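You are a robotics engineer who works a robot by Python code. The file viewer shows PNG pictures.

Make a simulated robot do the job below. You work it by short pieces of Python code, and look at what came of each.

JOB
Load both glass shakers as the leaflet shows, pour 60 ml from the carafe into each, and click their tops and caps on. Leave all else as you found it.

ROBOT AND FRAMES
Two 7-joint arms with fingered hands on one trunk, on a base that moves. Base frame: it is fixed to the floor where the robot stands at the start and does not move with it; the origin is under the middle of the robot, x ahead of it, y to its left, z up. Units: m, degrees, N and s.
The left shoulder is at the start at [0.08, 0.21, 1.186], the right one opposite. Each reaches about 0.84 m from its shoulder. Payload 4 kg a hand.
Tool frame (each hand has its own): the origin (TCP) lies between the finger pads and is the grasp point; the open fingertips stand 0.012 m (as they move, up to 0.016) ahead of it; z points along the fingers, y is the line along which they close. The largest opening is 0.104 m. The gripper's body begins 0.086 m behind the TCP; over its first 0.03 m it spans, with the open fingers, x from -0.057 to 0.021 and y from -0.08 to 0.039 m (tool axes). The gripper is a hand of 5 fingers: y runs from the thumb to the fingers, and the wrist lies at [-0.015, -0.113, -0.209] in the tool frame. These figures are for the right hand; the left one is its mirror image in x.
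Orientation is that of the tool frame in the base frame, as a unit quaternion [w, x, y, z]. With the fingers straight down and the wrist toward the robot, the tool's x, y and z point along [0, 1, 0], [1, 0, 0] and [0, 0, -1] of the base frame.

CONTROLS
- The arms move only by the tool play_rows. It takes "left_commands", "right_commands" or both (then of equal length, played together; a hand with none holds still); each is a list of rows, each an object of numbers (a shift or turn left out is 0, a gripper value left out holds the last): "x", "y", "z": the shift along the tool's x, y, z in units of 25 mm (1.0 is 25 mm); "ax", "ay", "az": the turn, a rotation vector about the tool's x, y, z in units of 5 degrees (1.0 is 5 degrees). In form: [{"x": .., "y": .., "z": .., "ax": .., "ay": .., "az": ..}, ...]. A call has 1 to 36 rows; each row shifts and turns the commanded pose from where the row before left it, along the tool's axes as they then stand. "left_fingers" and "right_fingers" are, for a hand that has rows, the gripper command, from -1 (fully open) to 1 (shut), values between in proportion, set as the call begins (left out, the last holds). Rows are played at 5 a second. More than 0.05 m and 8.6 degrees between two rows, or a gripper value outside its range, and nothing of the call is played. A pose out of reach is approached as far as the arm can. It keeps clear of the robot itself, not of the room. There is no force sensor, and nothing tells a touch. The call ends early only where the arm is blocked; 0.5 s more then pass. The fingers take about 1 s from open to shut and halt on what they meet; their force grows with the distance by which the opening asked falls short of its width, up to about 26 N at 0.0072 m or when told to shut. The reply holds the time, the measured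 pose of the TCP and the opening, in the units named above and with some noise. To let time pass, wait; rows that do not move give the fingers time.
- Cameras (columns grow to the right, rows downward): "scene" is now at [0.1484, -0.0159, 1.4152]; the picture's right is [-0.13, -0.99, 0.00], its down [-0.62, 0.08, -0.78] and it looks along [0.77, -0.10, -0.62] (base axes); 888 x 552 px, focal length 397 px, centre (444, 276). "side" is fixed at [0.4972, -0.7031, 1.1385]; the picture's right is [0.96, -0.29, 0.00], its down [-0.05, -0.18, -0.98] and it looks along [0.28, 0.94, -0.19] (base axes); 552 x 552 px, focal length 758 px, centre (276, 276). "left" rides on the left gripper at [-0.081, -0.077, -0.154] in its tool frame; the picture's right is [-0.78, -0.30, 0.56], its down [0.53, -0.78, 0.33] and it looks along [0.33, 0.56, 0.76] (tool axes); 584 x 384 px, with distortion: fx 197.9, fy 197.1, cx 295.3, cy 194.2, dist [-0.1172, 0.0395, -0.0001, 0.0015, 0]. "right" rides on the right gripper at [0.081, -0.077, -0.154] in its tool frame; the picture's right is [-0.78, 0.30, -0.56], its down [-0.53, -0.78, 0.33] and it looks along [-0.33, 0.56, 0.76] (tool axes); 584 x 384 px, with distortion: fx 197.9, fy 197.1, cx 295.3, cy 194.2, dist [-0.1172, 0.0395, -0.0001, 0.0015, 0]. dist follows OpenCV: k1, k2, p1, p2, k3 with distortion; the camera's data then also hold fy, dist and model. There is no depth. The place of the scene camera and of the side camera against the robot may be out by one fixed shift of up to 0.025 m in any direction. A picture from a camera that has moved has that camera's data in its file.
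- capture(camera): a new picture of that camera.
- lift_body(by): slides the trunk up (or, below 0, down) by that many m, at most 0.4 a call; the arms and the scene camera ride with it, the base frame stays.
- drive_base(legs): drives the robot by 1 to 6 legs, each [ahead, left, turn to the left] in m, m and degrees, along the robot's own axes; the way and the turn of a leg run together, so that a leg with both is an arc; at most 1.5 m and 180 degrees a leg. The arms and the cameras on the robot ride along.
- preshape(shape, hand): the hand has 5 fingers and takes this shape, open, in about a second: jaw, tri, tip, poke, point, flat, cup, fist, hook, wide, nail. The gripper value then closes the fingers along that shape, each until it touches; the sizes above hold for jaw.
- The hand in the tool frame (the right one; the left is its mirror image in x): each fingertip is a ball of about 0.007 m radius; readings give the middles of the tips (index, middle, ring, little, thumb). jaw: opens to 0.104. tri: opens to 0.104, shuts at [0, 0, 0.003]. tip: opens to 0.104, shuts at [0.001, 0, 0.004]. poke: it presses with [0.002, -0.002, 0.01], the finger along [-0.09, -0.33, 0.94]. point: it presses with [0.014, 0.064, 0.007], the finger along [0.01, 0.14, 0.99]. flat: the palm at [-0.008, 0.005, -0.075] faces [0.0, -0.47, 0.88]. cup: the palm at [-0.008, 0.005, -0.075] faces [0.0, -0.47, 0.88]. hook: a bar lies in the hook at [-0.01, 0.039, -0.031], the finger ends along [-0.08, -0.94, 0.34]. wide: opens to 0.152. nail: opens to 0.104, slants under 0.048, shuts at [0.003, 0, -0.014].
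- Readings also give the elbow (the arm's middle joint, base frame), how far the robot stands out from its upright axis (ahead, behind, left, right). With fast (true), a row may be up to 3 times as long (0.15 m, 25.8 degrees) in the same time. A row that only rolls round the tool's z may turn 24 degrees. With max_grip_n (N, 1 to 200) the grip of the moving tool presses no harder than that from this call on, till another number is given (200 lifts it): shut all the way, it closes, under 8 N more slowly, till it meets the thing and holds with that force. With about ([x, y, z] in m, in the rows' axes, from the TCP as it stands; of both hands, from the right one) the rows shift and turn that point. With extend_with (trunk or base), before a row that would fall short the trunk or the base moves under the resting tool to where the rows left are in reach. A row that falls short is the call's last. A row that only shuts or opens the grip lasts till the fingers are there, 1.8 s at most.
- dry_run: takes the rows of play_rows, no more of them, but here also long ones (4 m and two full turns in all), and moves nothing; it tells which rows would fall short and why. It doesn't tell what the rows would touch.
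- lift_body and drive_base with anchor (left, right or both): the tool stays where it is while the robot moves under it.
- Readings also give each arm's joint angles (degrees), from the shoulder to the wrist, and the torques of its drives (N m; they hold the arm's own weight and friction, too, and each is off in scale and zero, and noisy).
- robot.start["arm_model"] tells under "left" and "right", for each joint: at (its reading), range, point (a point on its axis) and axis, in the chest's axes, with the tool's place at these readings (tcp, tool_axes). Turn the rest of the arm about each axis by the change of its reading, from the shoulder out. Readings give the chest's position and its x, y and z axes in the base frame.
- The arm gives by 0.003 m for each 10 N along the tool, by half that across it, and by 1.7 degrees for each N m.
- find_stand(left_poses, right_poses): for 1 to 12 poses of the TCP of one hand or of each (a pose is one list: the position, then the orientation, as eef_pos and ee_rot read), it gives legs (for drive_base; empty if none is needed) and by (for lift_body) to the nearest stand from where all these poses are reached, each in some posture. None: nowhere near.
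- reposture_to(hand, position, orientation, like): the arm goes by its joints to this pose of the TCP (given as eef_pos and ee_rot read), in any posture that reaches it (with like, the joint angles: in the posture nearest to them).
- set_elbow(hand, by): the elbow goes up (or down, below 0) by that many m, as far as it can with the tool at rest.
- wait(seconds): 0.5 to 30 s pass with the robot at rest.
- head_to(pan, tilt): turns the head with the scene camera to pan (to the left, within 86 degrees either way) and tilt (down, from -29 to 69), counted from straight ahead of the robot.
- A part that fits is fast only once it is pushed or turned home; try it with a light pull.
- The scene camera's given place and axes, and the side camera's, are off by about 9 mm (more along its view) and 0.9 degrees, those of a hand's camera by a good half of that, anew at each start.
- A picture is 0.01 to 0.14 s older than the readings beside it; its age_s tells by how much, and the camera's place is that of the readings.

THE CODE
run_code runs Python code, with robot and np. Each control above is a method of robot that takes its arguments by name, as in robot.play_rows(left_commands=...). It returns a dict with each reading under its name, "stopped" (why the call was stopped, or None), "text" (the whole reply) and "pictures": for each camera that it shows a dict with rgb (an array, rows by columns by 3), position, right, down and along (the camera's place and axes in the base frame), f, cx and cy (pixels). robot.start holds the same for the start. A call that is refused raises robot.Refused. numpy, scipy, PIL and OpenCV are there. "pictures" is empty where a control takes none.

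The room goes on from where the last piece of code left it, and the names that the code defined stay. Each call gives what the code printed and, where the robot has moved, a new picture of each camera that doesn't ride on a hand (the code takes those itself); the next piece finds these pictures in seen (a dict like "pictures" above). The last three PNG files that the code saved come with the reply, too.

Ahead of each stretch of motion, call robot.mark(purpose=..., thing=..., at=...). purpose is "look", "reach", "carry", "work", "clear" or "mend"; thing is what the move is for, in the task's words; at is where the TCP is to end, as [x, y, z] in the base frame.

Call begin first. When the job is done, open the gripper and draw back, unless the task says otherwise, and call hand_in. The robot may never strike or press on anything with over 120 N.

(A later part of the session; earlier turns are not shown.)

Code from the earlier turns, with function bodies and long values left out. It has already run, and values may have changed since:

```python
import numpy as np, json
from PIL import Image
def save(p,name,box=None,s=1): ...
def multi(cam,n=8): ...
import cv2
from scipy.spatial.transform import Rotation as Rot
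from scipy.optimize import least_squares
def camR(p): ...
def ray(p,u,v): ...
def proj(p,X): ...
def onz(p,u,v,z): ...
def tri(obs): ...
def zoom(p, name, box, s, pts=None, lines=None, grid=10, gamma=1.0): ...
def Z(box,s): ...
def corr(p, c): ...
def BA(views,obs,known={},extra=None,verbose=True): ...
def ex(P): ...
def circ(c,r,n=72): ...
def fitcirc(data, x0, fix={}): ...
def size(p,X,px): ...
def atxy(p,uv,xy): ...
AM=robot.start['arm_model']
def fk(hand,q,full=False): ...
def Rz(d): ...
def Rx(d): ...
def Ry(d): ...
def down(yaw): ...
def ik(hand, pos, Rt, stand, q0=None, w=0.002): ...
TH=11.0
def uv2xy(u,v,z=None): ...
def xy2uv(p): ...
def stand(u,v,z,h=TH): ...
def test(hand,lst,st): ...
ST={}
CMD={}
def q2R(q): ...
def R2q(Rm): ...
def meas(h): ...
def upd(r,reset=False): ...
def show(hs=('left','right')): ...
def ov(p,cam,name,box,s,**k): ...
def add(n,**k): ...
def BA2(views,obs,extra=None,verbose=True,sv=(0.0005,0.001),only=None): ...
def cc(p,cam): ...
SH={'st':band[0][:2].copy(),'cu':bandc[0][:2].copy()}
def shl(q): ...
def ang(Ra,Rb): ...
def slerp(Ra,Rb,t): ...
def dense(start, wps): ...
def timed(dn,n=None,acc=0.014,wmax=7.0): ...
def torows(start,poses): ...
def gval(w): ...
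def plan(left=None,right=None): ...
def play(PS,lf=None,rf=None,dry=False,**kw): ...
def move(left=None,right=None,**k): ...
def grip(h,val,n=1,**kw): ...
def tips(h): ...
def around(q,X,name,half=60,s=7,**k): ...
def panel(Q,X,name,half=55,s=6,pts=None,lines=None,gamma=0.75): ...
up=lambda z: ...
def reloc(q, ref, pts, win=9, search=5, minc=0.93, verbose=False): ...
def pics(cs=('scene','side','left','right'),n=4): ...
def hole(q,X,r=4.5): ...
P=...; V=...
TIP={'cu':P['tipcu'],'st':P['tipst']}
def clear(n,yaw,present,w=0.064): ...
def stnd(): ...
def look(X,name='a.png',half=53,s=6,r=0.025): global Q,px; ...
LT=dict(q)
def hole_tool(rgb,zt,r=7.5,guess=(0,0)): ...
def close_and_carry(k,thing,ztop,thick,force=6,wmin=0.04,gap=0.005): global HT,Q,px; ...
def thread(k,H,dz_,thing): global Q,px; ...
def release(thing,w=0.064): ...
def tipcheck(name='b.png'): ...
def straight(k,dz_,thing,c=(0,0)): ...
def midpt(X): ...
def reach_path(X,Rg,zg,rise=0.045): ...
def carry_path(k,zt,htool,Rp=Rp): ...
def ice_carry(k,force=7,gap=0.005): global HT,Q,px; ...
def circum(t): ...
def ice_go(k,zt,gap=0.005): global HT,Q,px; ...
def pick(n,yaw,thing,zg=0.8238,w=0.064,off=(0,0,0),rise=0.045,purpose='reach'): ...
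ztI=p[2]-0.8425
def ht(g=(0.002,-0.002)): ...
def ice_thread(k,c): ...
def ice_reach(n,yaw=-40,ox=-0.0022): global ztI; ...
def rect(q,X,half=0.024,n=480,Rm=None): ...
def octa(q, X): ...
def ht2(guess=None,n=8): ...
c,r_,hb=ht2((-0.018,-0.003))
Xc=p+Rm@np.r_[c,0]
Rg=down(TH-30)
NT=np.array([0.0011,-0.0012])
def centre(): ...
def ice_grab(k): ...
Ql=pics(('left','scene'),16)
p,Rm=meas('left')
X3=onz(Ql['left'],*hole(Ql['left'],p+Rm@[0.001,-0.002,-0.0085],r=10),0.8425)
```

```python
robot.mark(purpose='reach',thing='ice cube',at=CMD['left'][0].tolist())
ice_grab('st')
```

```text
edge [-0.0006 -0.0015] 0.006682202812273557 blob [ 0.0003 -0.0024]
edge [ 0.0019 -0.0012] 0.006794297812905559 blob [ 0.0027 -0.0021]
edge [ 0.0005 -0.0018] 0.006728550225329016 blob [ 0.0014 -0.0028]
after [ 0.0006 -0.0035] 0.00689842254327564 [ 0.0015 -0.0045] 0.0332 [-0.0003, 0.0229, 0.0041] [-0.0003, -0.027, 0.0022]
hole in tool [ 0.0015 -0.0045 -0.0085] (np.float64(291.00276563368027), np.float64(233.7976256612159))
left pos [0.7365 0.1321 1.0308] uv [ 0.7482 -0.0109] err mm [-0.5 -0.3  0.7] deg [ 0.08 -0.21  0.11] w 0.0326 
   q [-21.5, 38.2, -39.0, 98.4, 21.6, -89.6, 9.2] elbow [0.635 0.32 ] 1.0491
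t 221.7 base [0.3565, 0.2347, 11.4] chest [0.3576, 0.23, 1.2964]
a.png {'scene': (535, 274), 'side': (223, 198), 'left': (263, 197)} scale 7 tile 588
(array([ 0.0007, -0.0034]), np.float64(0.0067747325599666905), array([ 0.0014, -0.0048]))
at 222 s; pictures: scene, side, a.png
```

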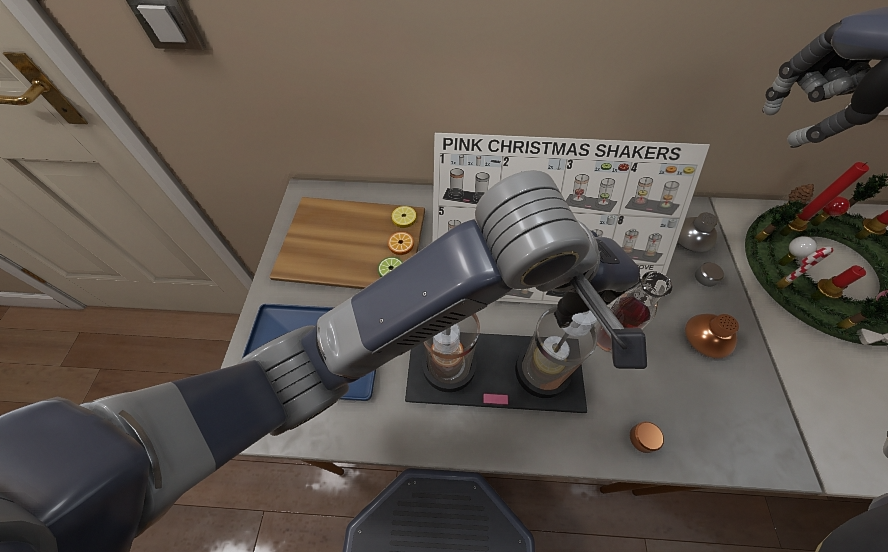

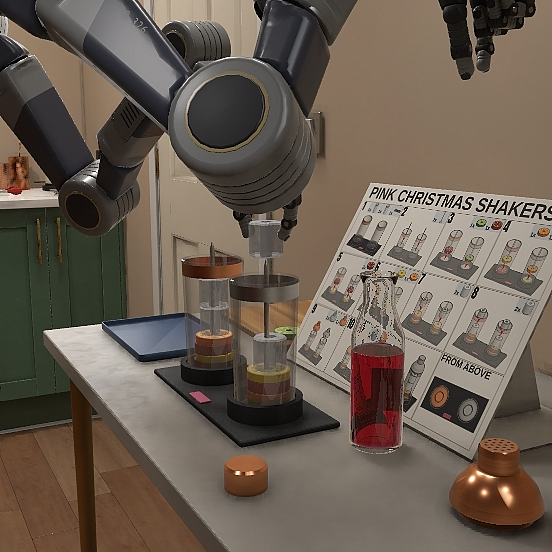

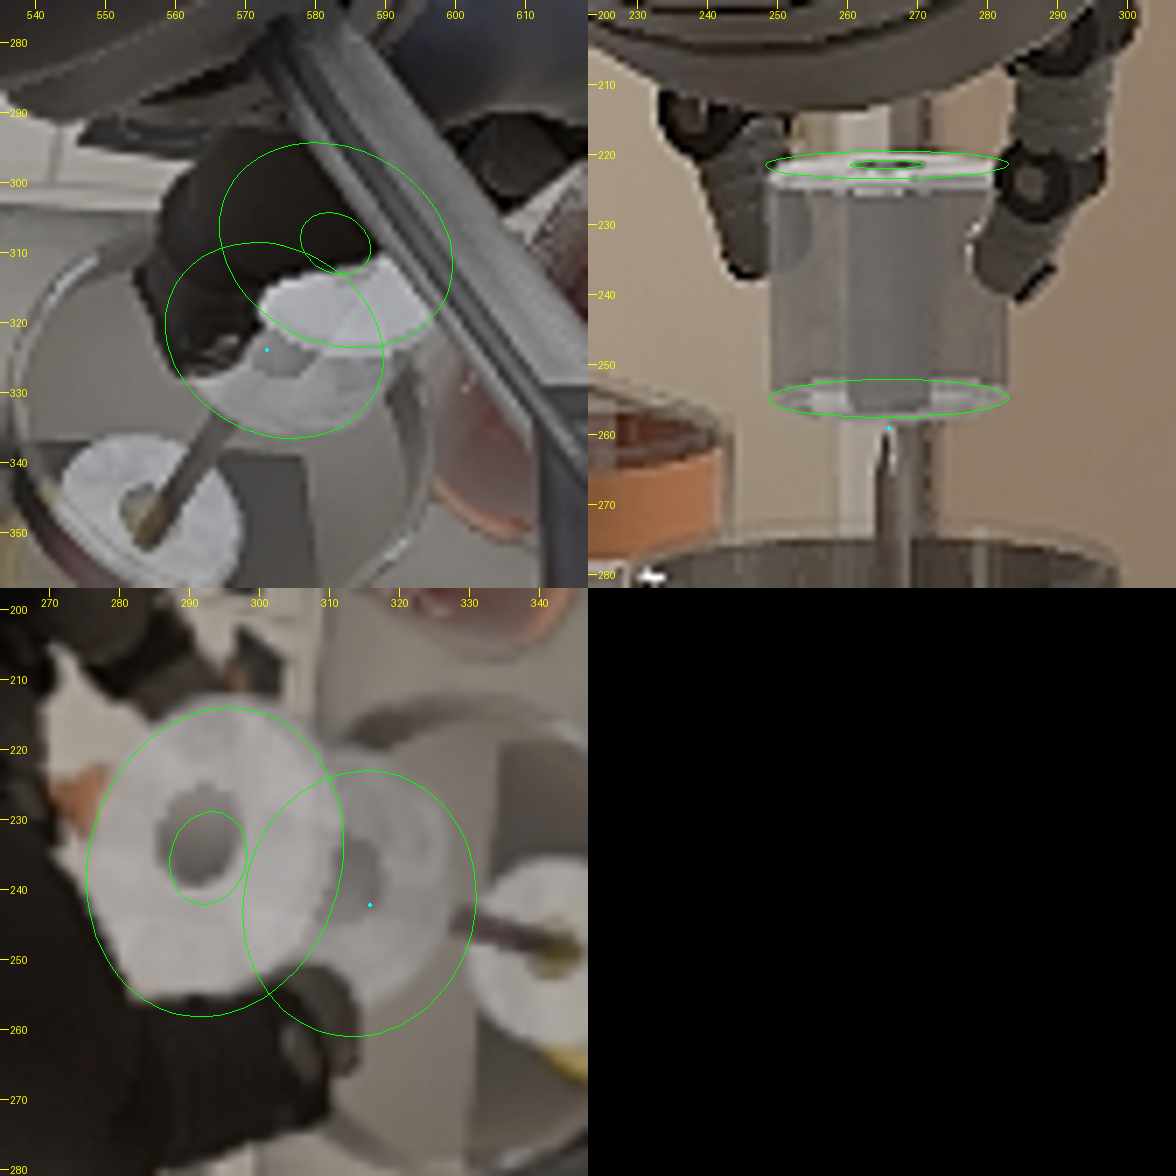

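```python
ice_thread('st',(0,0));show(['left'])
Q=pics(('scene','side','left'),4)
px=panel(Q,TIP['st']-up(0.01),'a.png',half=42,s=7,pts=[TIP['st']],gamma=.8)
```

```text
left pos [0.7366 0.1345 0.9917] uv [ 0.7487 -0.0085] err mm [-0.4  2.1  1.6] deg [ 0.08 -0.21  0.11] w 0.0319 
   q [-19.9, 32.6, -40.6, 96.6, 18.9, -83.4, 6.8] elbow [0.617 0.332] 1.0324
t 223.2 base [0.3565, 0.2347, 11.4] chest [0.3574, 0.23, 1.2964]
a.png {'scene': (528, 285), 'side': (223, 225), 'left': (258, 193)} scale 7 tile 588
at 223 s; pictures: scene, side, a.png
```

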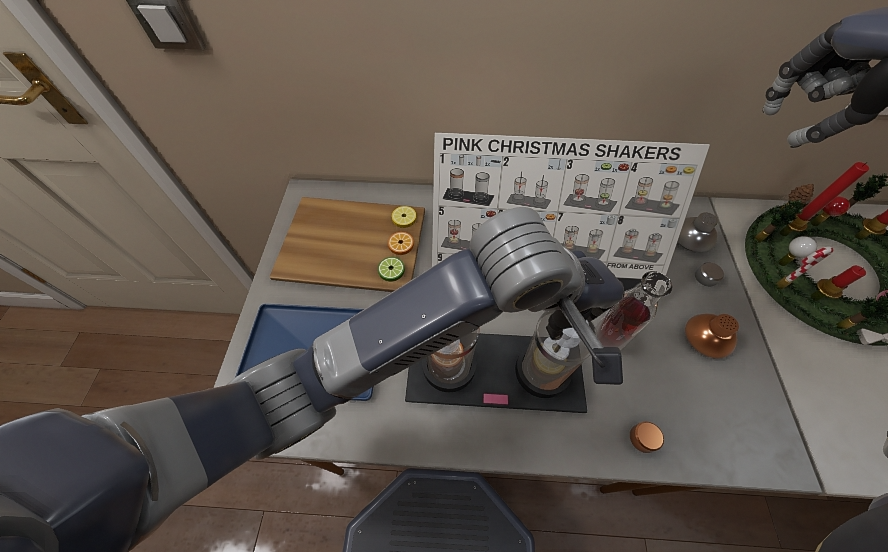

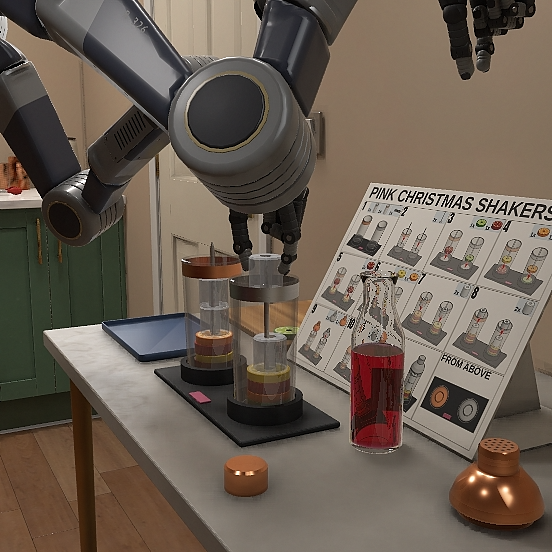

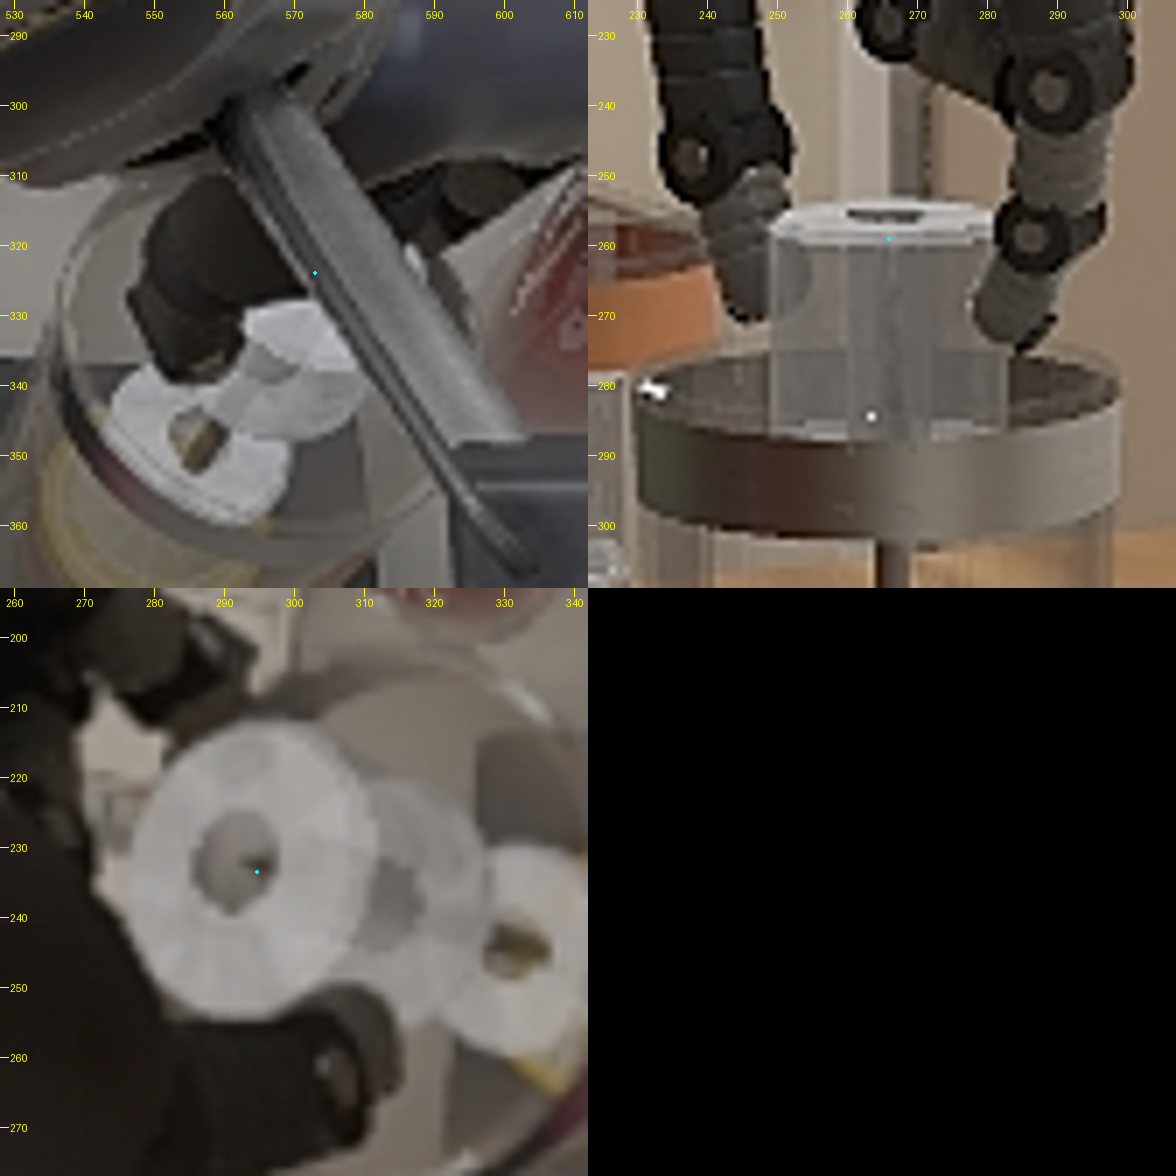

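```python
release('ice cube',w=0.054);show(['left'])
Q=pics(('scene','side','left','right'),12);V['preP']=Q
zoom(Q['side'],'a.png',(170,230,430,470),4.5,gamma=.8)
zoom(Q['side'],'b.png',(330,260,430,465),6.5,gamma=.8)
px=panel(Q,P['carafe']-up(0.09),'c.png',half=70,s=4.5,gamma=.8)
```

```text
left pos [0.7367 0.1344 0.992 ] uv [ 0.7488 -0.0086] err mm [-0.3  2.   1.9] deg [ 0.08 -0.21  0.11] w 0.0546 
   q [-19.9, 32.6, -40.6, 96.6, 18.9, -83.4, 6.8] elbow [0.617 0.332] 1.0324
t 224.7 base [0.3565, 0.2347, 11.4] chest [0.3574, 0.23, 1.2964]
c.png {'scene': (561, 242), 'side': (307, 286), 'left': (230, 97), 'right': (78, 220)} scale 4.5 tile 630
at 225 s; pictures: scene, side, a.png, b.png, c.png
```

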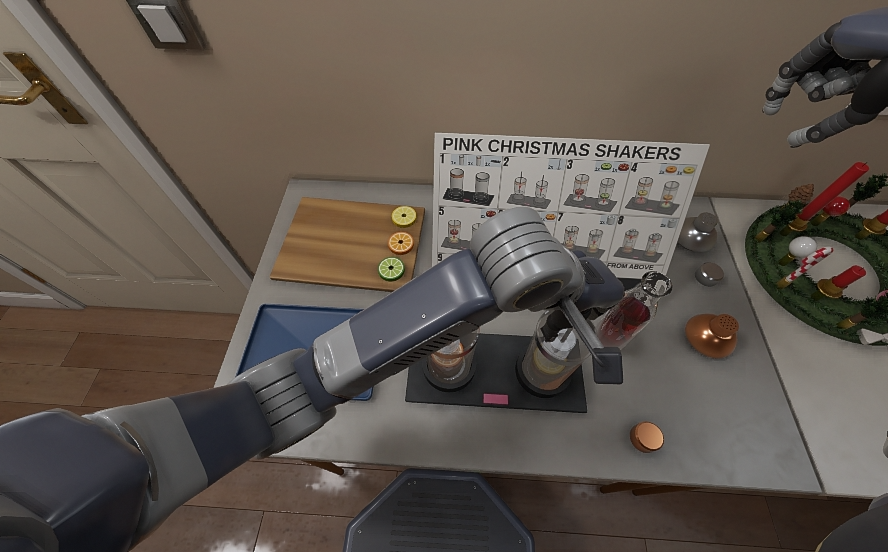

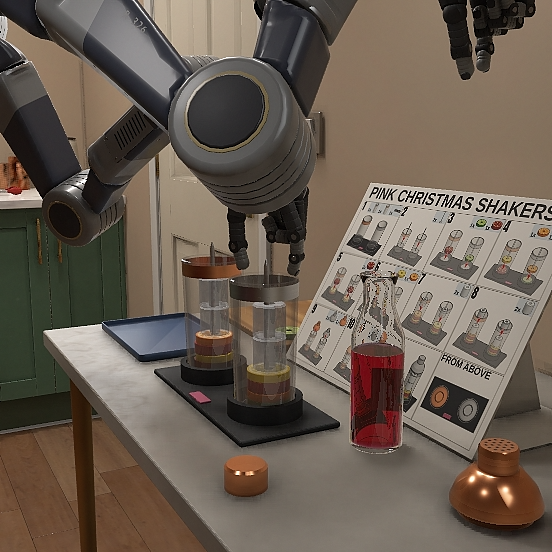

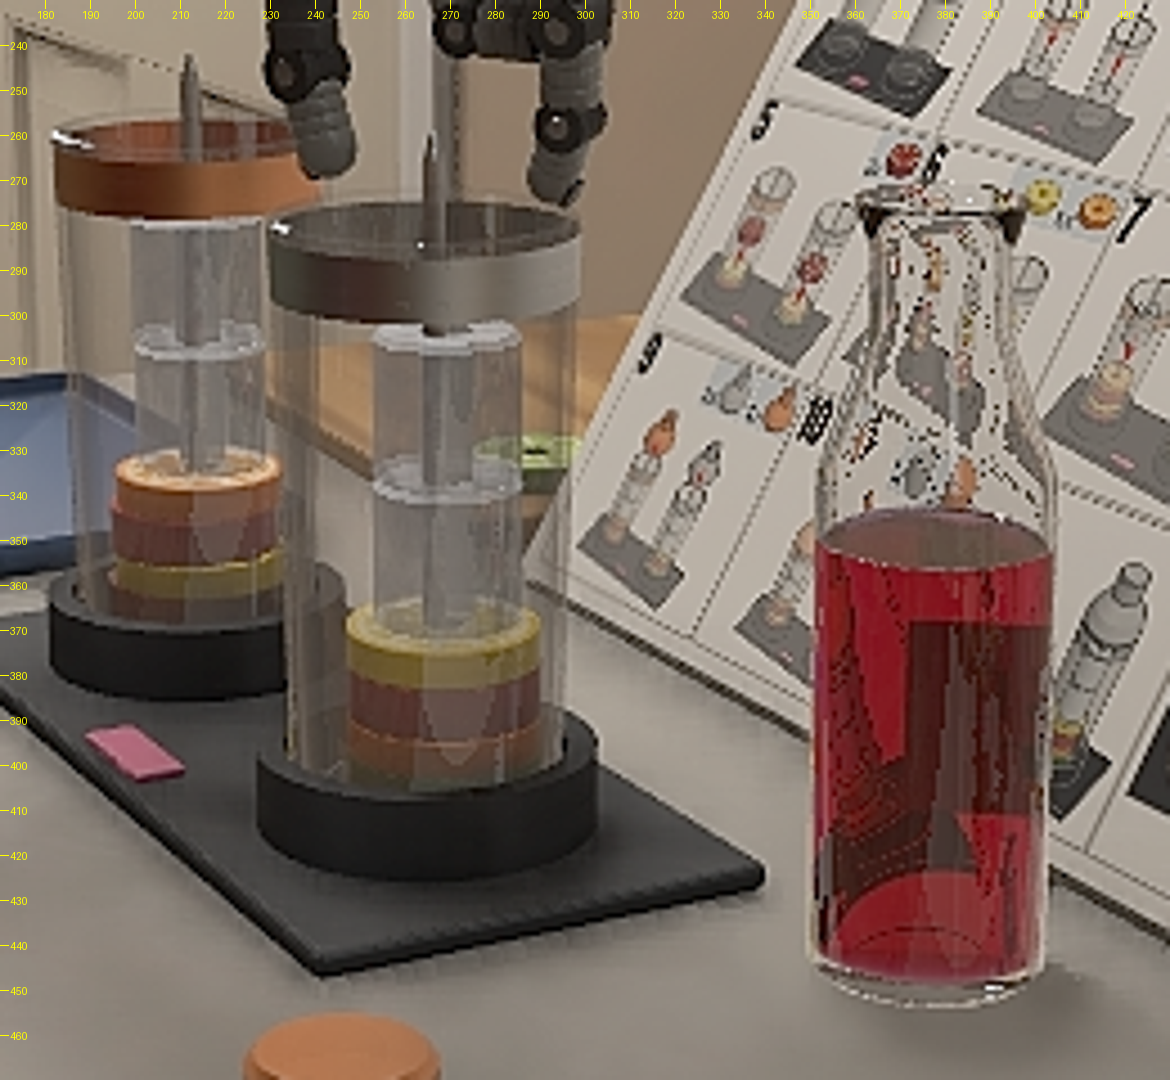

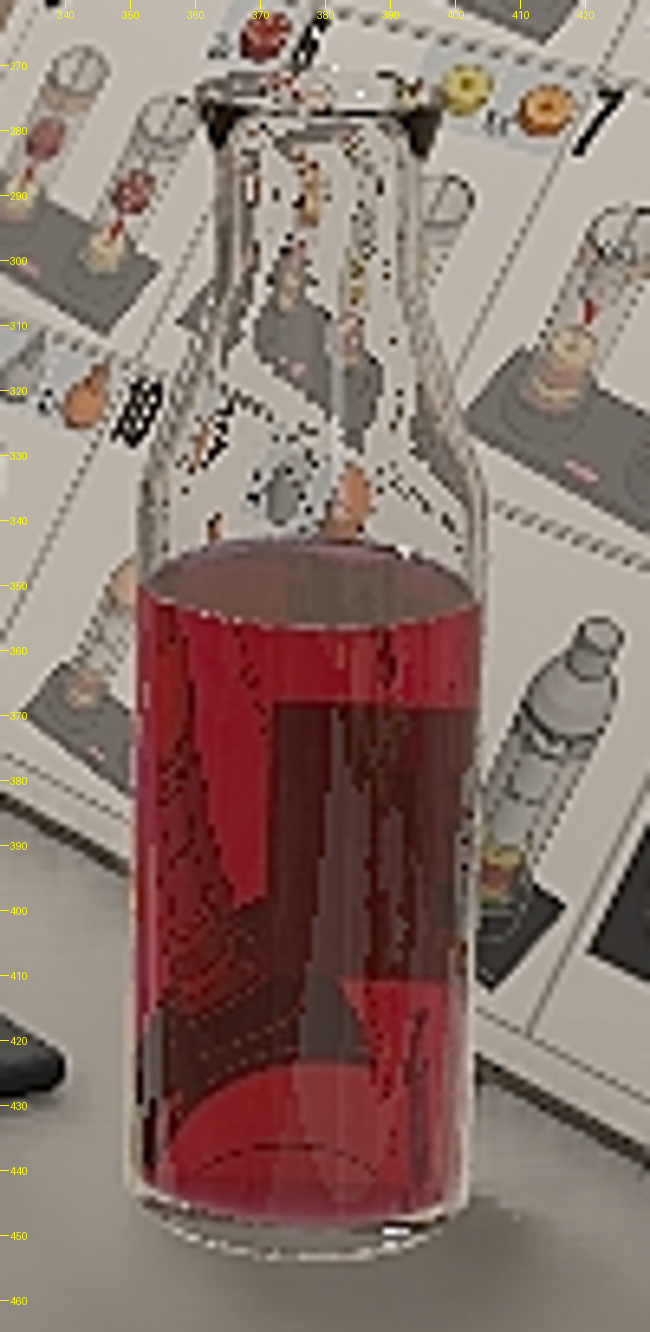

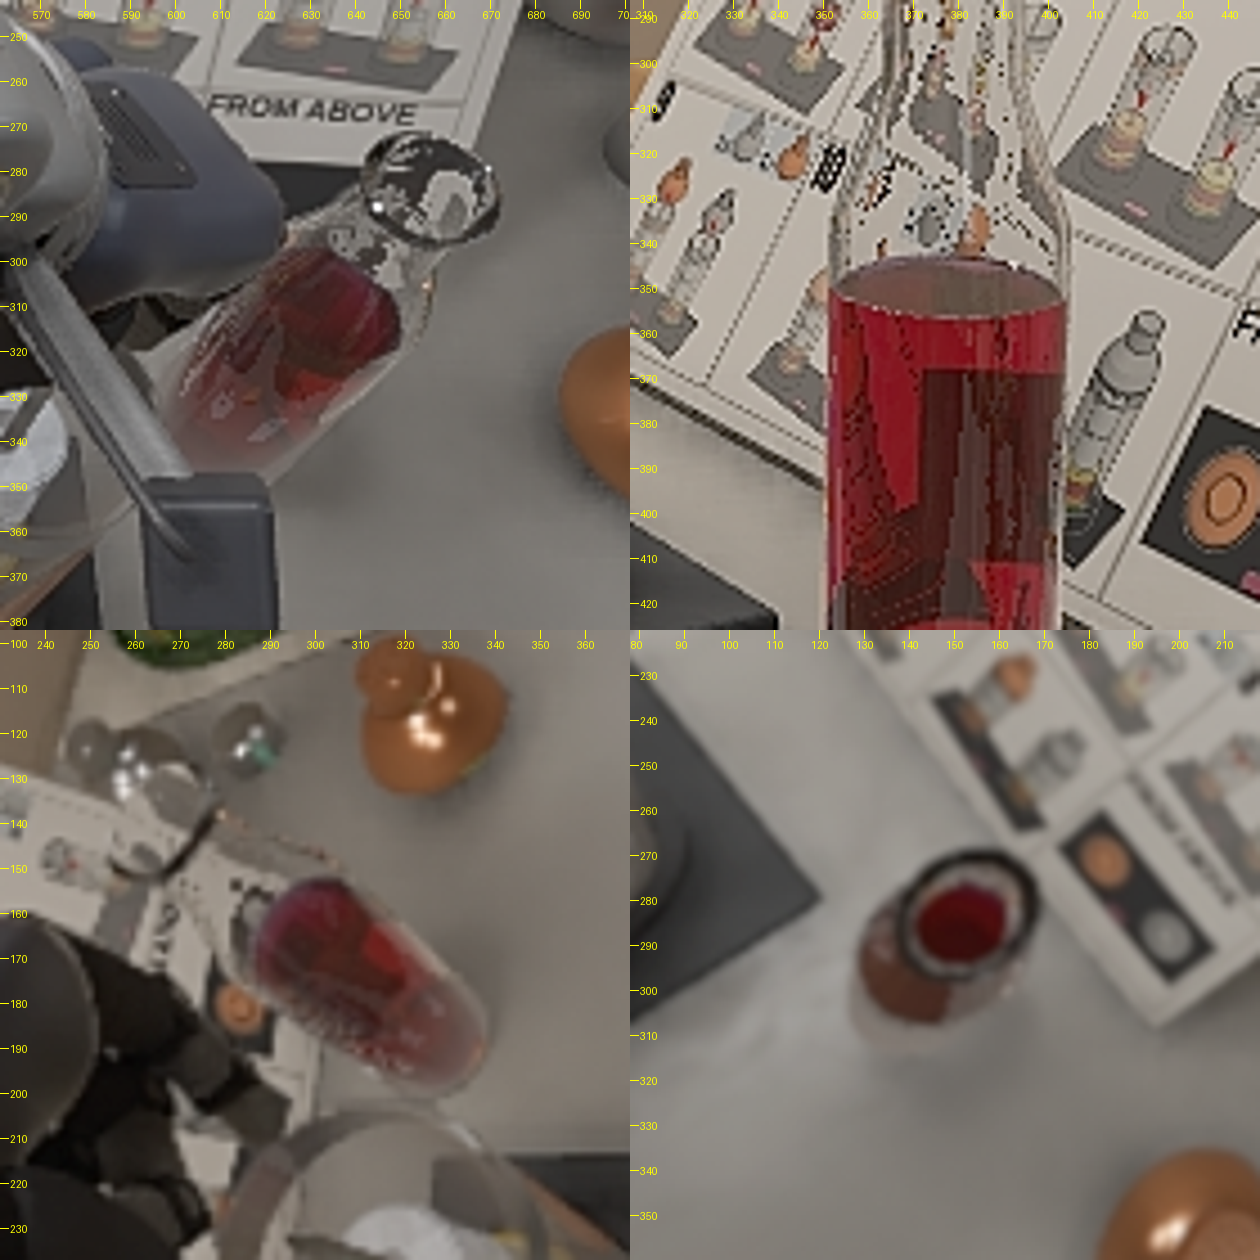

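```python
for j in robot.start['arm_model']['right']['joints'] if 'joints' in robot.start['arm_model']['right'] else []:print(j)
print(robot.start['arm_model']['right'].keys())
S=cc(multi('side',40),'side');V['carafe0']=S
zoom(S,'a.png',(340,262,416,360),12,gamma=.9)
zoom(S,'b.png',(340,400,416,462),12,gamma=.9)
```

```text
dict_keys(['at', 'range', 'point', 'axis', 'slides', 'tcp', 'tool_axes'])
at 225 s; pictures: a.png, b.png
```

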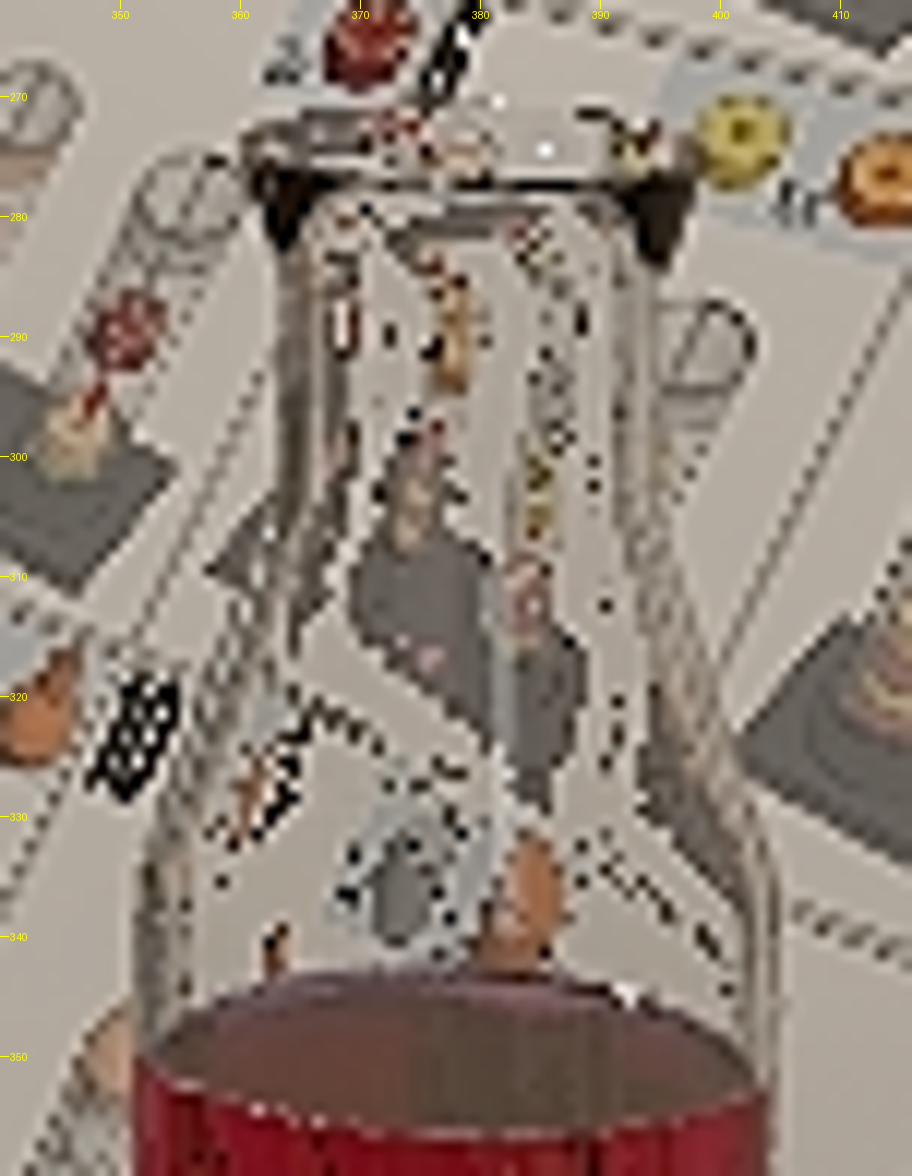

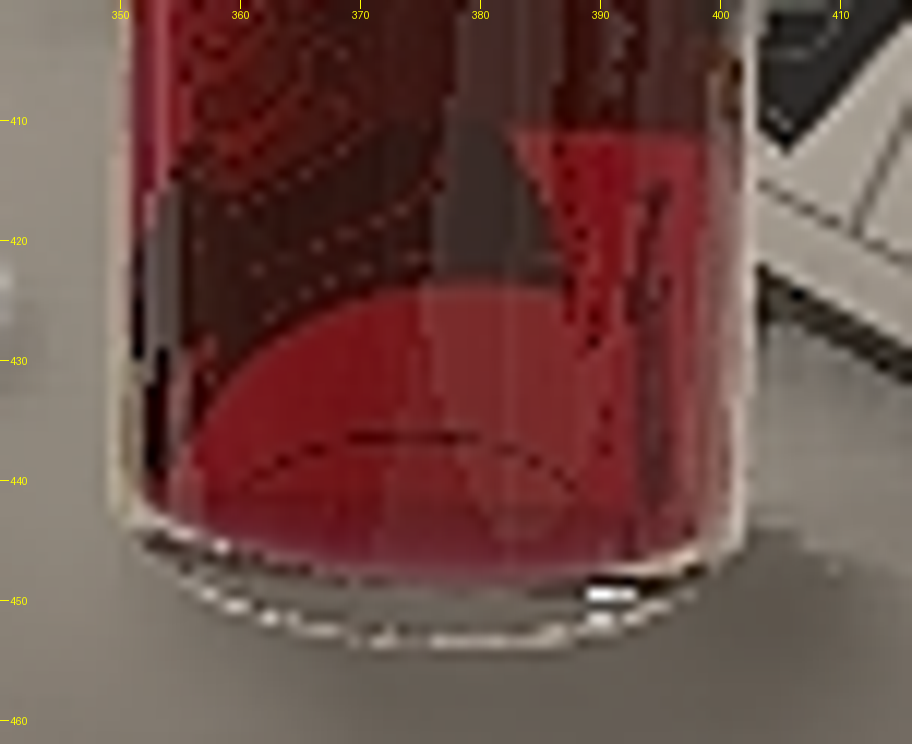

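```python
CA=P['carafe'].copy()
def rz(S,u,v,c=CA):
    o,d=ray(S,u,v);t=((c[:2]-o[:2])@d[:2])/(d[:2]@d[:2]);X=o+t*d;n=np.array([d[1],-d[0]])/np.linalg.norm(d[:2]);return (X[:2]-c[:2])@n,X[2]
for nm,L in [('L',[(360,275),(363,282),(363,295),(362.7,303),(361,311),(357,320),(353.3,328),(351.5,335),(351.2,345),(349.2,438)]),
             ('R',[(398.2,276),(395.3,284),(395,297),(396,306),(398.5,315),(401.5,324),(404.3,333),(405,340),(405,348),(402.3,442)]),
             ('in',[(366,290),(391.3,290),(354.3,343),(401.6,343)])]:
    print(nm,[tuple(np.round(rz(S,*a),4)) for a in L])
# surface ellipse
g=S['rgb'].astype(float)
for col in(377,378,379,380):print(col,[(r,*g[r,col].astype(int)) for r in list(range(340,347))+list(range(354,360))])
for z in(0.906,0.908,0.910):
    a=onz(S,378,343.0,z);b=onz(S,378,356.6,z);print(z,np.linalg.norm(a-b)/2,(a+b)/2-CA)
a=onz(S,376,454,0.7995);print('base front',np.linalg.norm(a[:2]-CA[:2]))
for r_ in(0.026,):
    for v in(448.5,):
        o,d=ray(S,376,v);t=(np.linalg.norm(CA[:2]-o[:2])-0.029)/np.linalg.norm(d[:2]);print('floor z at outer wall',(o+t*d)[2],'slope',d[2]/np.linalg.norm(d[:2]))
print(AM['right']['range'],AM['right']['at'],np.round(AM['right']['point'],3),np.round(AM['right']['axis'],2))
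```

```text
L [(np.float64(-0.0203), np.float64(0.9897)), (np.float64(-0.017), np.float64(0.9821)), (np.float64(-0.0167), np.float64(0.9679)), (np.float64(-0.0169), np.float64(0.9591)), (np.float64(-0.0185), np.float64(0.9502)), (np.float64(-0.0226), np.float64(0.9402)), (np.float64(-0.0265), np.float64(0.9312)), (np.float64(-0.0283), np.float64(0.9233)), (np.float64(-0.0285), np.float64(0.9121)), (np.float64(-0.0291), np.float64(0.8048))]
R [(np.float64(0.0201), np.float64(0.9895)), (np.float64(0.0172), np.float64(0.9807)), (np.float64(0.0173), np.float64(0.9666)), (np.float64(0.0186), np.float64(0.9568)), (np.float64(0.0215), np.float64(0.947)), (np.float64(0.0249), np.float64(0.9372)), (np.float64(0.0282), np.float64(0.9274)), (np.float64(0.0291), np.float64(0.9197)), (np.float64(0.0294), np.float64(0.9108)), (np.float64(0.0294), np.float64(0.8033))]
in [(np.float64(-0.0136), np.float64(0.9734)), (np.float64(0.0132), np.float64(0.9741)), (np.float64(-0.0251), np.float64(0.9144)), (np.float64(0.0256), np.float64(0.9162))]
377 [(340, np.int64(163), np.int64(159), np.int64(155)), (341, np.int64(111), np.int64(105), np.int64(102)), (342, np.int64(135), np.int64(125), np.int64(123)), (343, np.int64(61), np.int64(43), np.int64(44)), (344, np.int64(109), np.int64(87), np.int64(86)), (345, np.int64(72), np.int64(52), np.int64(47)), (346, np.int64(79), np.int64(61), np.int64(53)), (354, np.int64(72), np.int64(55), np.int64(45)), (355, np.int64(69), np.int64(47), np.int64(39)), (356, np.int64(136), np.int64(92), np.int64(90)), (357, np.int64(83), np.int64(6), np.int64(9)), (358, np.int64(105), np.int64(9), np.int64(15)), (359, np.int64(109), np.int64(9), np.int64(15))]
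378 [(340, np.int64(85), np.int64(78), np.int64(72)), (341, np.int64(165), np.int64(155), np.int64(149)), (342, np.int64(73), np.int64(59), np.int64(56)), (343, np.int64(87), np.int64(68), np.int64(68)), (344, np.int64(108), np.int64(85), np.int64(84)), (345, np.int64(71), np.int64(48), np.int64(44)), (346, np.int64(74), np.int64(55), np.int64(47)), (354, np.int64(77), np.int64(61), np.int64(50)), (355, np.int64(77), np.int64(56), np.int64(48)), (356, np.int64(130), np.int64(88), np.int64(85)), (357, np.int64(81), np.int64(7), np.int64(10)), (358, np.int64(104), np.int64(9), np.int64(15)), (359, np.int64(109), np.int64(9), np.int64(16))]
379 [(340, np.int64(46), np.int64(30), np.int64(19)), (341, np.int64(74), np.int64(54), np.int64(44)), (342, np.int64(94), np.int64(74), np.int64(67)), (343, np.int64(79), np.int64(57), np.int64(56)), (344, np.int64(118), np.int64(93), np.int64(93)), (345, np.int64(93), np.int64(69), np.int64(65)), (346, np.int64(76), np.int64(55), np.int64(48)), (354, np.int64(75), np.int64(59), np.int64(49)), (355, np.int64(72), np.int64(52), np.int64(44)), (356, np.int64(137), np.int64(96), np.int64(92)), (357, np.int64(94), np.int64(22), np.int64(23)), (358, np.int64(118), np.int64(26), np.int64(31)), (359, np.int64(104), np.int64(7), np.int64(13))]
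380 [(340, np.int64(92), np.int64(64), np.int64(48)), (341, np.int64(103), np.int64(73), np.int64(57)), (342, np.int64(96), np.int64(69), np.int64(58)), (343, np.int64(66), np.int64(41), np.int64(38)), (344, np.int64(118), np.int64(91), np.int64(92)), (345, np.int64(92), np.int64(65), np.int64(63)), (346, np.int64(76), np.int64(53), np.int64(47)), (354, np.int64(75), np.int64(60), np.int64(49)), (355, np.int64(76), np.int64(57), np.int64(47)), (356, np.int64(95), np.int64(57), np.int64(51)), (357, np.int64(91), np.int64(21), np.int64(21)), (358, np.int64(110), np.int64(21), np.int64(25)), (359, np.int64(115), np.int64(21), np.int64(25))]
0.906 0.026759018484408696 [ 0.0029  0.0051 -0.0841]
0.908 0.02652853553596149 [ 0.     -0.0013 -0.0821]
0.91 0.026298052587514324 [-0.0028 -0.0076 -0.0801]
base front 0.0284319364576881
floor z at outer wall 0.8060287112015591 slope -0.4297314937530571
[[-107.0, 107.0], [-66.0, 124.0], [-147.0, 147.0], [2.0, 147.0], [-164.0, 164.0], [-115.0, 115.0], [-172.0, 172.0]] [7.9, 45.23, 3.77, 103.94, 4.57, -112.57, -8.27] [[ 0.077 -0.21   0.07 ]
 [ 0.077 -0.21   0.   ]
 [ 0.14  -0.218 -0.063]
 [ 0.275 -0.236 -0.224]
 [ 0.305 -0.246 -0.132]
 [ 0.406 -0.273  0.043]
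 [ 0.448 -0.273 -0.012]] [[ 0.   -0.   -1.  ]
 [-0.14 -0.99 -0.  ]
 [ 0.71 -0.1  -0.7 ]
 [-0.18 -0.98 -0.05]
 [ 0.49 -0.13  0.86]
 [-0.11 -0.99 -0.09]
 [ 0.61  0.   -0.8 ]]
at 225 s; pictures: none, as the robot has not moved
```

```python
from scipy.optimize import brentq
ZB=0.7995;HB=0.990-ZB
def prof(ri=0.026,rn=0.014,rl=0.016,zf=0.806,z1=0.922,z2=0.962):
    z=np.arange(zf,0.99001,0.0005);t=np.clip((z-z1)/(z2-z1),0,1);r=ri+(rn-ri)*(0.5*t+0.5*t*t*(3-2*t));r=r+(rl-rn)*np.clip((z-0.982)/0.008,0,1)
    return z-ZB,r
def vol(pf,th,lev):
    # lev: height of plane above the carafe's base centre along world up
    s,r=pf;c,sn=np.cos(np.radians(th)),np.sin(np.radians(th))
    x=np.clip((lev-s*c)/max(sn,1e-6)/r,-1,1)
    return (r*r*(np.pi-np.arccos(x)+x*np.sqrt(1-x*x))).sum()*0.0005*1e6
def crest(pf,th):
    s,r=pf;h=s*np.cos(np.radians(th))-r*np.sin(np.radians(th));return h.max()
def keep(pf,th,head=0):return vol(pf,th,crest(pf,th)+head)
PF=prof();V0=vol(PF,0,0.9078-ZB);print('V0',V0,'full',vol(PF,0,1))
for kw in[{},dict(rl=0.014),dict(rl=0.018),dict(ri=0.0255,rn=0.0135),dict(rn=0.015,rl=0.017)]:
    pf=prof(**kw);v0=vol(pf,0,0.9078-ZB)
    print(kw,round(v0,1),[round(brentq(lambda t:keep(pf,t)-(v0-d),30,100),2) for d in(0,30,60,90,120)])
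print([(t,round(V0-keep(PF,t),1),round(V0-keep(PF,t,0.001),1)) for t in range(66,88,2)])
def Tv(h,z=0):return np.array([np.cos(np.radians(h+TH)),np.sin(np.radians(h+TH)),z])
def graspR(psi,al):
    z=Tv(psi)*np.cos(np.radians(al))-up(np.sin(np.radians(al)));y=Tv(psi-90);return np.c_[np.cross(y,z),y,z]
def bottle(lip,d,th,spin):
    # returns base centre and rotation; spin: bottle's heading (table frame) that ends as the low side
    Rb=Rot.from_rotvec(np.cross(up(1),Tv(d))*np.radians(th)).as_matrix()@Rz(d-spin)
    return lip-Rb@(Tv(spin)*0.0202+up(HB)),Rb
rg=np.array(AM['right']['range'])
def marg(q):return np.minimum(q-rg[:,0],rg[:,1]-q).min()
s0=stnd();q0=np.array(ST['right_joint_angles'] if 'right_joint_angles' in ST else [60.3,61.5,-29.4,97.5,68.6,-98.6,-14.8]);print([k for k in ST])
for dz in(0,-0.12):
  s1=[*s0[:3],s0[3]+dz]
  for psi in(30,50,70,90):
    for al in(0,15,30):
        q,e,el=ik('right',np.r_[CA[:2],0.885],graspR(psi,al),s1,q0)
        print(dz,psi,al,np.round(q),round(e,4),round(marg(q)),np.round(xy2uv(el),2),round(el[2],2))
```

```text
V0 216.6190966503234 full 317.1582914343797
{} 216.6 [76.88, 79.44, 81.72, 83.93, 86.16]
{'rl': 0.014} 216.6 [77.94, 80.23, 82.33, 84.37, 86.44]
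{'rl': 0.018} 216.6 [76.89, 79.44, 81.73, 83.94, 86.17]
{'ri': 0.0255, 'rn': 0.0135} 208.4 [77.25, 79.84, 82.16, 84.42, 86.71]
{'rn': 0.015, 'rl': 0.017} 216.6 [76.37, 78.95, 81.23, 83.44, 85.67]
[(66, np.float64(-64.4), np.float64(-67.4)), (68, np.float64(-57.6), np.float64(-61.0)), (70, np.float64(-49.2), np.float64(-53.1)), (72, np.float64(-38.8), np.float64(-43.3)), (74, np.float64(-25.6), np.float64(-30.8)), (76, np.float64(-8.5), np.float64(-14.6)), (78, np.float64(12.4), np.float64(5.3)), (80, np.float64(37.2), np.float64(29.6)), (82, np.float64(63.8), np.float64(56.0)), (84, np.float64(90.9), np.float64(83.2)), (86, np.float64(117.8), np.float64(110.3))]
['stopped', 'text', 'clock', 'left_eef_pos', 'left_ee_rot', 'left_grip_width', 'left_shape', 'left_fingertips', 'left_joint angles', 'left_joint torques', 'left_elbow', 'right_eef_pos', 'right_ee_rot', 'right_grip_width', 'right_shape', 'right_fingertips', 'right_joint angles', 'right_joint torques', 'right_elbow', 'trunk travel left (down, up)', 'robot x, y, heading', 'stands out', 'chest position', 'chest axes', 'head pan, tilt', 'arm_model', "left joints allow a turn about the tool's z of", "right joints allow a turn about the tool's z of"]
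0 30 0 [ 88. -23. -22.  76. 102. -62. -41.] 0.0 19 [0.46 0.09] 1.03
0 30 15 [ 81. -27. -19.  89.  86. -50. -33.] 0.0 26 [0.44 0.1 ] 1.04
0 30 30 [ 74. -29. -21. 100.  63. -39. -17.] 0.0 33 [0.42 0.11] 1.04
0 50 0 [ 77.  -8. -17.  68.  97. -74. -31.] 0.0 30 [0.45 0.01] 1.0
0 50 15 [ 75. -12. -16.  82.  81. -68. -26.] 0.0 32 [0.45 0.03] 1.01
0 50 30 [ 72. -15. -16.  94.  64. -62. -19.] 0.0 35 [0.44 0.04] 1.01
0 70 0 [ 69.   8. -17.  53.  94. -87. -29.] 0.0 28 [ 0.48 -0.07] 1.0
0 70 15 [ 72.   4. -18.  69.  81. -83. -26.] 0.0 32 [ 0.47 -0.05] 1.0
0 70 30 [ 71.   0. -19.  82.  67. -79. -23.] 0.0 36 [ 0.46 -0.03] 1.0
0 90 0 [ 59.  26. -17.  31.  92. -99. -34.] 0.0 16 [ 0.53 -0.15] 1.02
0 90 15 [ 65.  21. -22.  50.  84. -94. -31.] 0.0 21 [ 0.5  -0.13] 1.01
0 90 30 [ 69.  16. -25.  66.  73. -90. -29.] 0.0 25 [ 0.49 -0.11] 1.0
-0.12 30 0 [ 81. -31. -20. 104.  90. -55. -19.] 0.0 26 [0.44 0.12] 0.93
-0.12 30 15 [ 76. -31. -20. 115.  68. -49.  -5.] 0.0 31 [0.42 0.12] 0.93
-0.12 30 30 [ 74. -30. -26. 123.  39. -50.  12.] 0.0 24 [0.42 0.11] 0.93
-0.12 50 0 [ 76. -14. -16.  96.  88. -73.  -8.] 0.0 31 [0.45 0.04] 0.89
-0.12 50 15 [ 74. -14. -16. 106.  73. -71.  -2.] 0.0 33 [0.44 0.04] 0.89
-0.12 50 30 [ 71. -12. -18. 115.  55. -71.   5.] 0.0 32 [0.44 0.03] 0.89
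-0.12 70 0 [ 72.   3. -17.  82.  91. -88.  -5.] 0.0 27 [ 0.47 -0.04] 0.88
-0.12 70 15 [ 72.   3. -18.  92.  79. -87.  -3.] 0.0 28 [ 0.47 -0.05] 0.88
-0.12 70 30 [ 71.   4. -19. 102.  66. -87.  -1.] 0.0 28 [ 0.47 -0.05] 0.88
-0.12 90 0 [  66.   19.  -20.   65.   95. -100.   -7.] 0.0 15 [ 0.5  -0.12] 0.89
-0.12 90 15 [ 68.  19. -22.  76.  85. -99.  -8.] 0.0 16 [ 0.5  -0.12] 0.89
-0.12 90 30 [ 69.  19. -25.  86.  75. -98.  -8.] 0.0 17 [ 0.49 -0.12] 0.89
at 225 s; pictures: none, as the robot has not moved
```

```python
PSI,AL,ZG=55,15,0.877
RG=graspR(PSI,AL);B0=np.r_[CA[:2],ZB]
PG=np.r_[CA[:2],ZG]+Tv(PSI)*0.007
def hand_of(b,Rb): return b+Rb@(PG-B0),Rb@RG
qg,e,el=ik('right',PG,RG,s0,q0);print(np.round(qg),e)
def lipof(k,d,back=0.016,side=0.0,z=0.987): return np.r_[SH[k][:2],z]-Tv(d)*back+Tv(d+90)*side
for d in(120,135,150):
  for sp in(0,25,50,75,90):
    out=[]
    for k in('st','cu'):
        q=qg
        for th in(20,50,70,84):
            p,Rm=hand_of(*bottle(lipof(k,d),d,th,PSI+sp));q,e,el=ik('right',p,Rm,s0,q)
            if th in(20,84):out.append(f"{k}{th} m{marg(q):.0f} e{e:.3f}")
        w=p+Rm@[-0.015,-0.113,-0.209];out.append(f"q{np.round(q).astype(int).tolist()} w{np.round([*xy2uv(w),w[2]],2)}")
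    print(d,sp,' | '.join(out))
```

```text
[ 74.  -8. -17.  77.  82. -70. -27.] 1.3785079406498857e-05
120 0 st20 m13 e0.000 | st84 m21 e0.000 | q[64, 12, -42, 118, 31, -94, -42] w[ 0.7  -0.16  1.2 ] | cu20 m30 e0.000 | cu84 m25 e0.000 | q[38, 10, -54, 122, 8, -90, -12] w[0.7 0.  1.2]
120 25 st20 m21 e0.000 | st84 m28 e0.000 | q[67, -8, -23, 119, 51, -79, -67] w[ 0.64 -0.19  1.13] | cu20 m41 e0.000 | cu84 m20 e0.000 | q[45, -26, -38, 127, 21, -54, -50] w[ 0.64 -0.03  1.13]
120 50 st20 m34 e0.000 | st84 m37 e0.000 | q[70, -17, -14, 107, 82, -75, -92] w[ 0.6  -0.2   1.04] | cu20 m30 e0.000 | cu84 m25 e0.000 | q[57, -41, -27, 116, 78, -51, -106] w[ 0.6  -0.04  1.04]
120 75 st20 m28 e0.000 | st84 m24 e0.000 | q[83, -19, -21, 89, 108, -83, -111] w[ 0.6  -0.19  0.94] | cu20 m14 e0.000 | cu84 m22 e0.000 | q[82, -44, -26, 95, 100, -82, -129] w[ 0.6  -0.03  0.94]
120 90 st20 m18 e0.000 | st84 m10 e0.000 | q[97, -18, -33, 75, 118, -92, -118] w[ 0.61 -0.17  0.89] | cu20 m8 e0.000 | cu84 m12 e0.000 | q[95, -42, -29, 80, 105, -98, -134] w[ 0.61 -0.01  0.89]
135 0 st20 m10 e0.000 | st84 m21 e0.000 | q[60, 21, -43, 110, 41, -94, -48] w[ 0.74 -0.16  1.2 ] | cu20 m27 e0.000 | cu84 m28 e0.000 | q[37, 20, -54, 114, 24, -87, -20] w[ 0.74 -0.    1.2 ]
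135 25 st20 m19 e0.000 | st84 m31 e0.000 | q[67, 4, -30, 109, 59, -84, -69] w[ 0.69 -0.21  1.13] | cu20 m38 e0.000 | cu84 m28 e0.000 | q[47, -10, -41, 119, 35, -64, -54] w[ 0.69 -0.05  1.13]
135 50 st20 m28 e0.000 | st84 m34 e0.000 | q[69, -4, -21, 98, 84, -81, -89] w[ 0.65 -0.23  1.04] | cu20 m44 e0.000 | cu84 m38 e0.000 | q[56, -25, -32, 109, 75, -59, -94] w[ 0.65 -0.07  1.04]
135 75 st20 m34 e0.000 | st84 m31 e0.000 | q[74, -6, -25, 80, 111, -84, -106] w[ 0.65 -0.22  0.94] | cu20 m26 e0.000 | cu84 m29 e0.000 | q[78, -30, -37, 90, 100, -78, -119] w[ 0.65 -0.06  0.94]
135 90 st20 m26 e0.000 | st84 m23 e0.000 | q[84, -5, -39, 68, 127, -89, -116] w[ 0.66 -0.2   0.89] | cu20 m17 e0.000 | cu84 m14 e0.000 | q[93, -32, -43, 75, 106, -93, -126] w[ 0.66 -0.04  0.89]
150 0 st20 m7 e0.000 | st84 m20 e0.000 | q[52, 27, -41, 102, 49, -95, -57] w[ 0.78 -0.16  1.2 ] | cu20 m22 e0.000 | cu84 m30 e0.000 | q[31, 27, -50, 105, 36, -85, -31] w[0.79 0.   1.2 ]
150 25 st20 m15 e0.000 | st84 m27 e0.000 | q[60, 15, -32, 99, 67, -88, -73] w[ 0.74 -0.22  1.13] | cu20 m35 e0.000 | cu84 m38 e0.000 | q[43, 5, -43, 109, 49, -69, -56] w[ 0.74 -0.06  1.13]
150 50 st20 m24 e0.000 | st84 m30 e0.000 | q[63, 7, -26, 88, 90, -85, -89] w[ 0.71 -0.25  1.04] | cu20 m45 e0.000 | cu84 m47 e0.000 | q[54, -8, -39, 100, 79, -64, -88] w[ 0.72 -0.09  1.04]
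150 75 st20 m34 e0.000 | st84 m27 e0.000 | q[63, 6, -26, 71, 115, -88, -104] w[ 0.71 -0.24  0.94] | cu20 m38 e0.000 | cu84 m31 e0.000 | q[76, -14, -51, 82, 106, -75, -113] w[ 0.71 -0.08  0.94]
150 90 st20 m33 e0.000 | st84 m24 e0.000 | q[64, 7, -34, 58, 133, -91, -114] w[ 0.71 -0.22  0.89] | cu20 m27 e0.000 | cu84 m6 e0.000 | q[101, -21, -64, 68, 109, -91, -120] w[ 0.71 -0.06  0.89]
at 225 s; pictures: none, as the robot has not moved
```

```python
pl,Rl=CMD['left']
WL=[(pl+up(0.06),Rl,0.025,0.03),(uv2xy(0.72,0.46,1.10),down(TH-25)@Rx(-12),0.04)]
PRE=PG-RG[:,2]*0.05
WR=[(uv2xy(0.77,-0.205,1.06),slerp(CMD['right'][1],RG,0.75),0.035,0.06),(PG-RG[:,2]*0.08+up(0.03),RG,0.03,0.03),(PRE,RG,0.02)]
PS=plan(WL,WR);play(PS,dry=True)
for i in range(0,len(PS['left']),2):
    a,b=PS['left'][i],PS['right'][i];wa=a[0]+a[1]@[0.015,-0.113,-0.209];wb=b[0]+b[1]@[-0.015,-0.113,-0.209]
    print(i,np.round([*xy2uv(a[0]),a[0][2]],2),np.round([*xy2uv(wa),wa[2]],2),np.round([*xy2uv(b[0]),b[0][2]],2),np.round([*xy2uv(wb),wb[2]],2))
```

```text
20 rows; every row is in reach
left fingertips at the last pose, as now bent (base frame): [[0.652, 0.582, 1.104], [0.608, 0.601, 1.146], [0.607, 0.619, 1.154], [0.608, 0.631, 1.161], [0.587, 0.598, 1.09]]
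right fingertips at the last pose, as now bent (base frame): [[0.832, -0.017, 0.89], [0.788, -0.054, 0.894], [0.781, -0.064, 0.88], [0.776, -0.072, 0.871], [0.793, -0.001, 0.889]]
0 [ 0.75 -0.01  1.  ] [0.71 0.09 1.2 ] [ 0.89 -0.19  1.21] [ 0.76 -0.27  1.39]
2 [ 0.75 -0.01  1.03] [0.7  0.1  1.24] [ 0.87 -0.19  1.18] [ 0.73 -0.28  1.35]
4 [0.75 0.04 1.06] [0.69 0.15 1.26] [ 0.85 -0.19  1.16] [ 0.7  -0.3   1.31]
6 [0.74 0.11 1.06] [0.67 0.21 1.27] [ 0.83 -0.2   1.13] [ 0.67 -0.31  1.26]
8 [0.74 0.17 1.07] [0.66 0.28 1.27] [ 0.81 -0.2   1.1 ] [ 0.64 -0.32  1.21]
10 [0.73 0.24 1.08] [0.64 0.34 1.27] [ 0.79 -0.2   1.07] [ 0.6  -0.33  1.16]
12 [0.73 0.31 1.08] [0.62 0.4  1.27] [ 0.77 -0.2   1.03] [ 0.58 -0.32  1.1 ]
14 [0.73 0.37 1.09] [0.61 0.46 1.28] [ 0.77 -0.19  0.98] [ 0.57 -0.31  1.03]
16 [0.72 0.43 1.1 ] [0.59 0.51 1.28] [ 0.78 -0.18  0.92] [ 0.57 -0.29  0.96]
18 [0.72 0.45 1.1 ] [0.59 0.53 1.28] [ 0.79 -0.17  0.89] [ 0.58 -0.27  0.93]
at 225 s; pictures: scene, side
```

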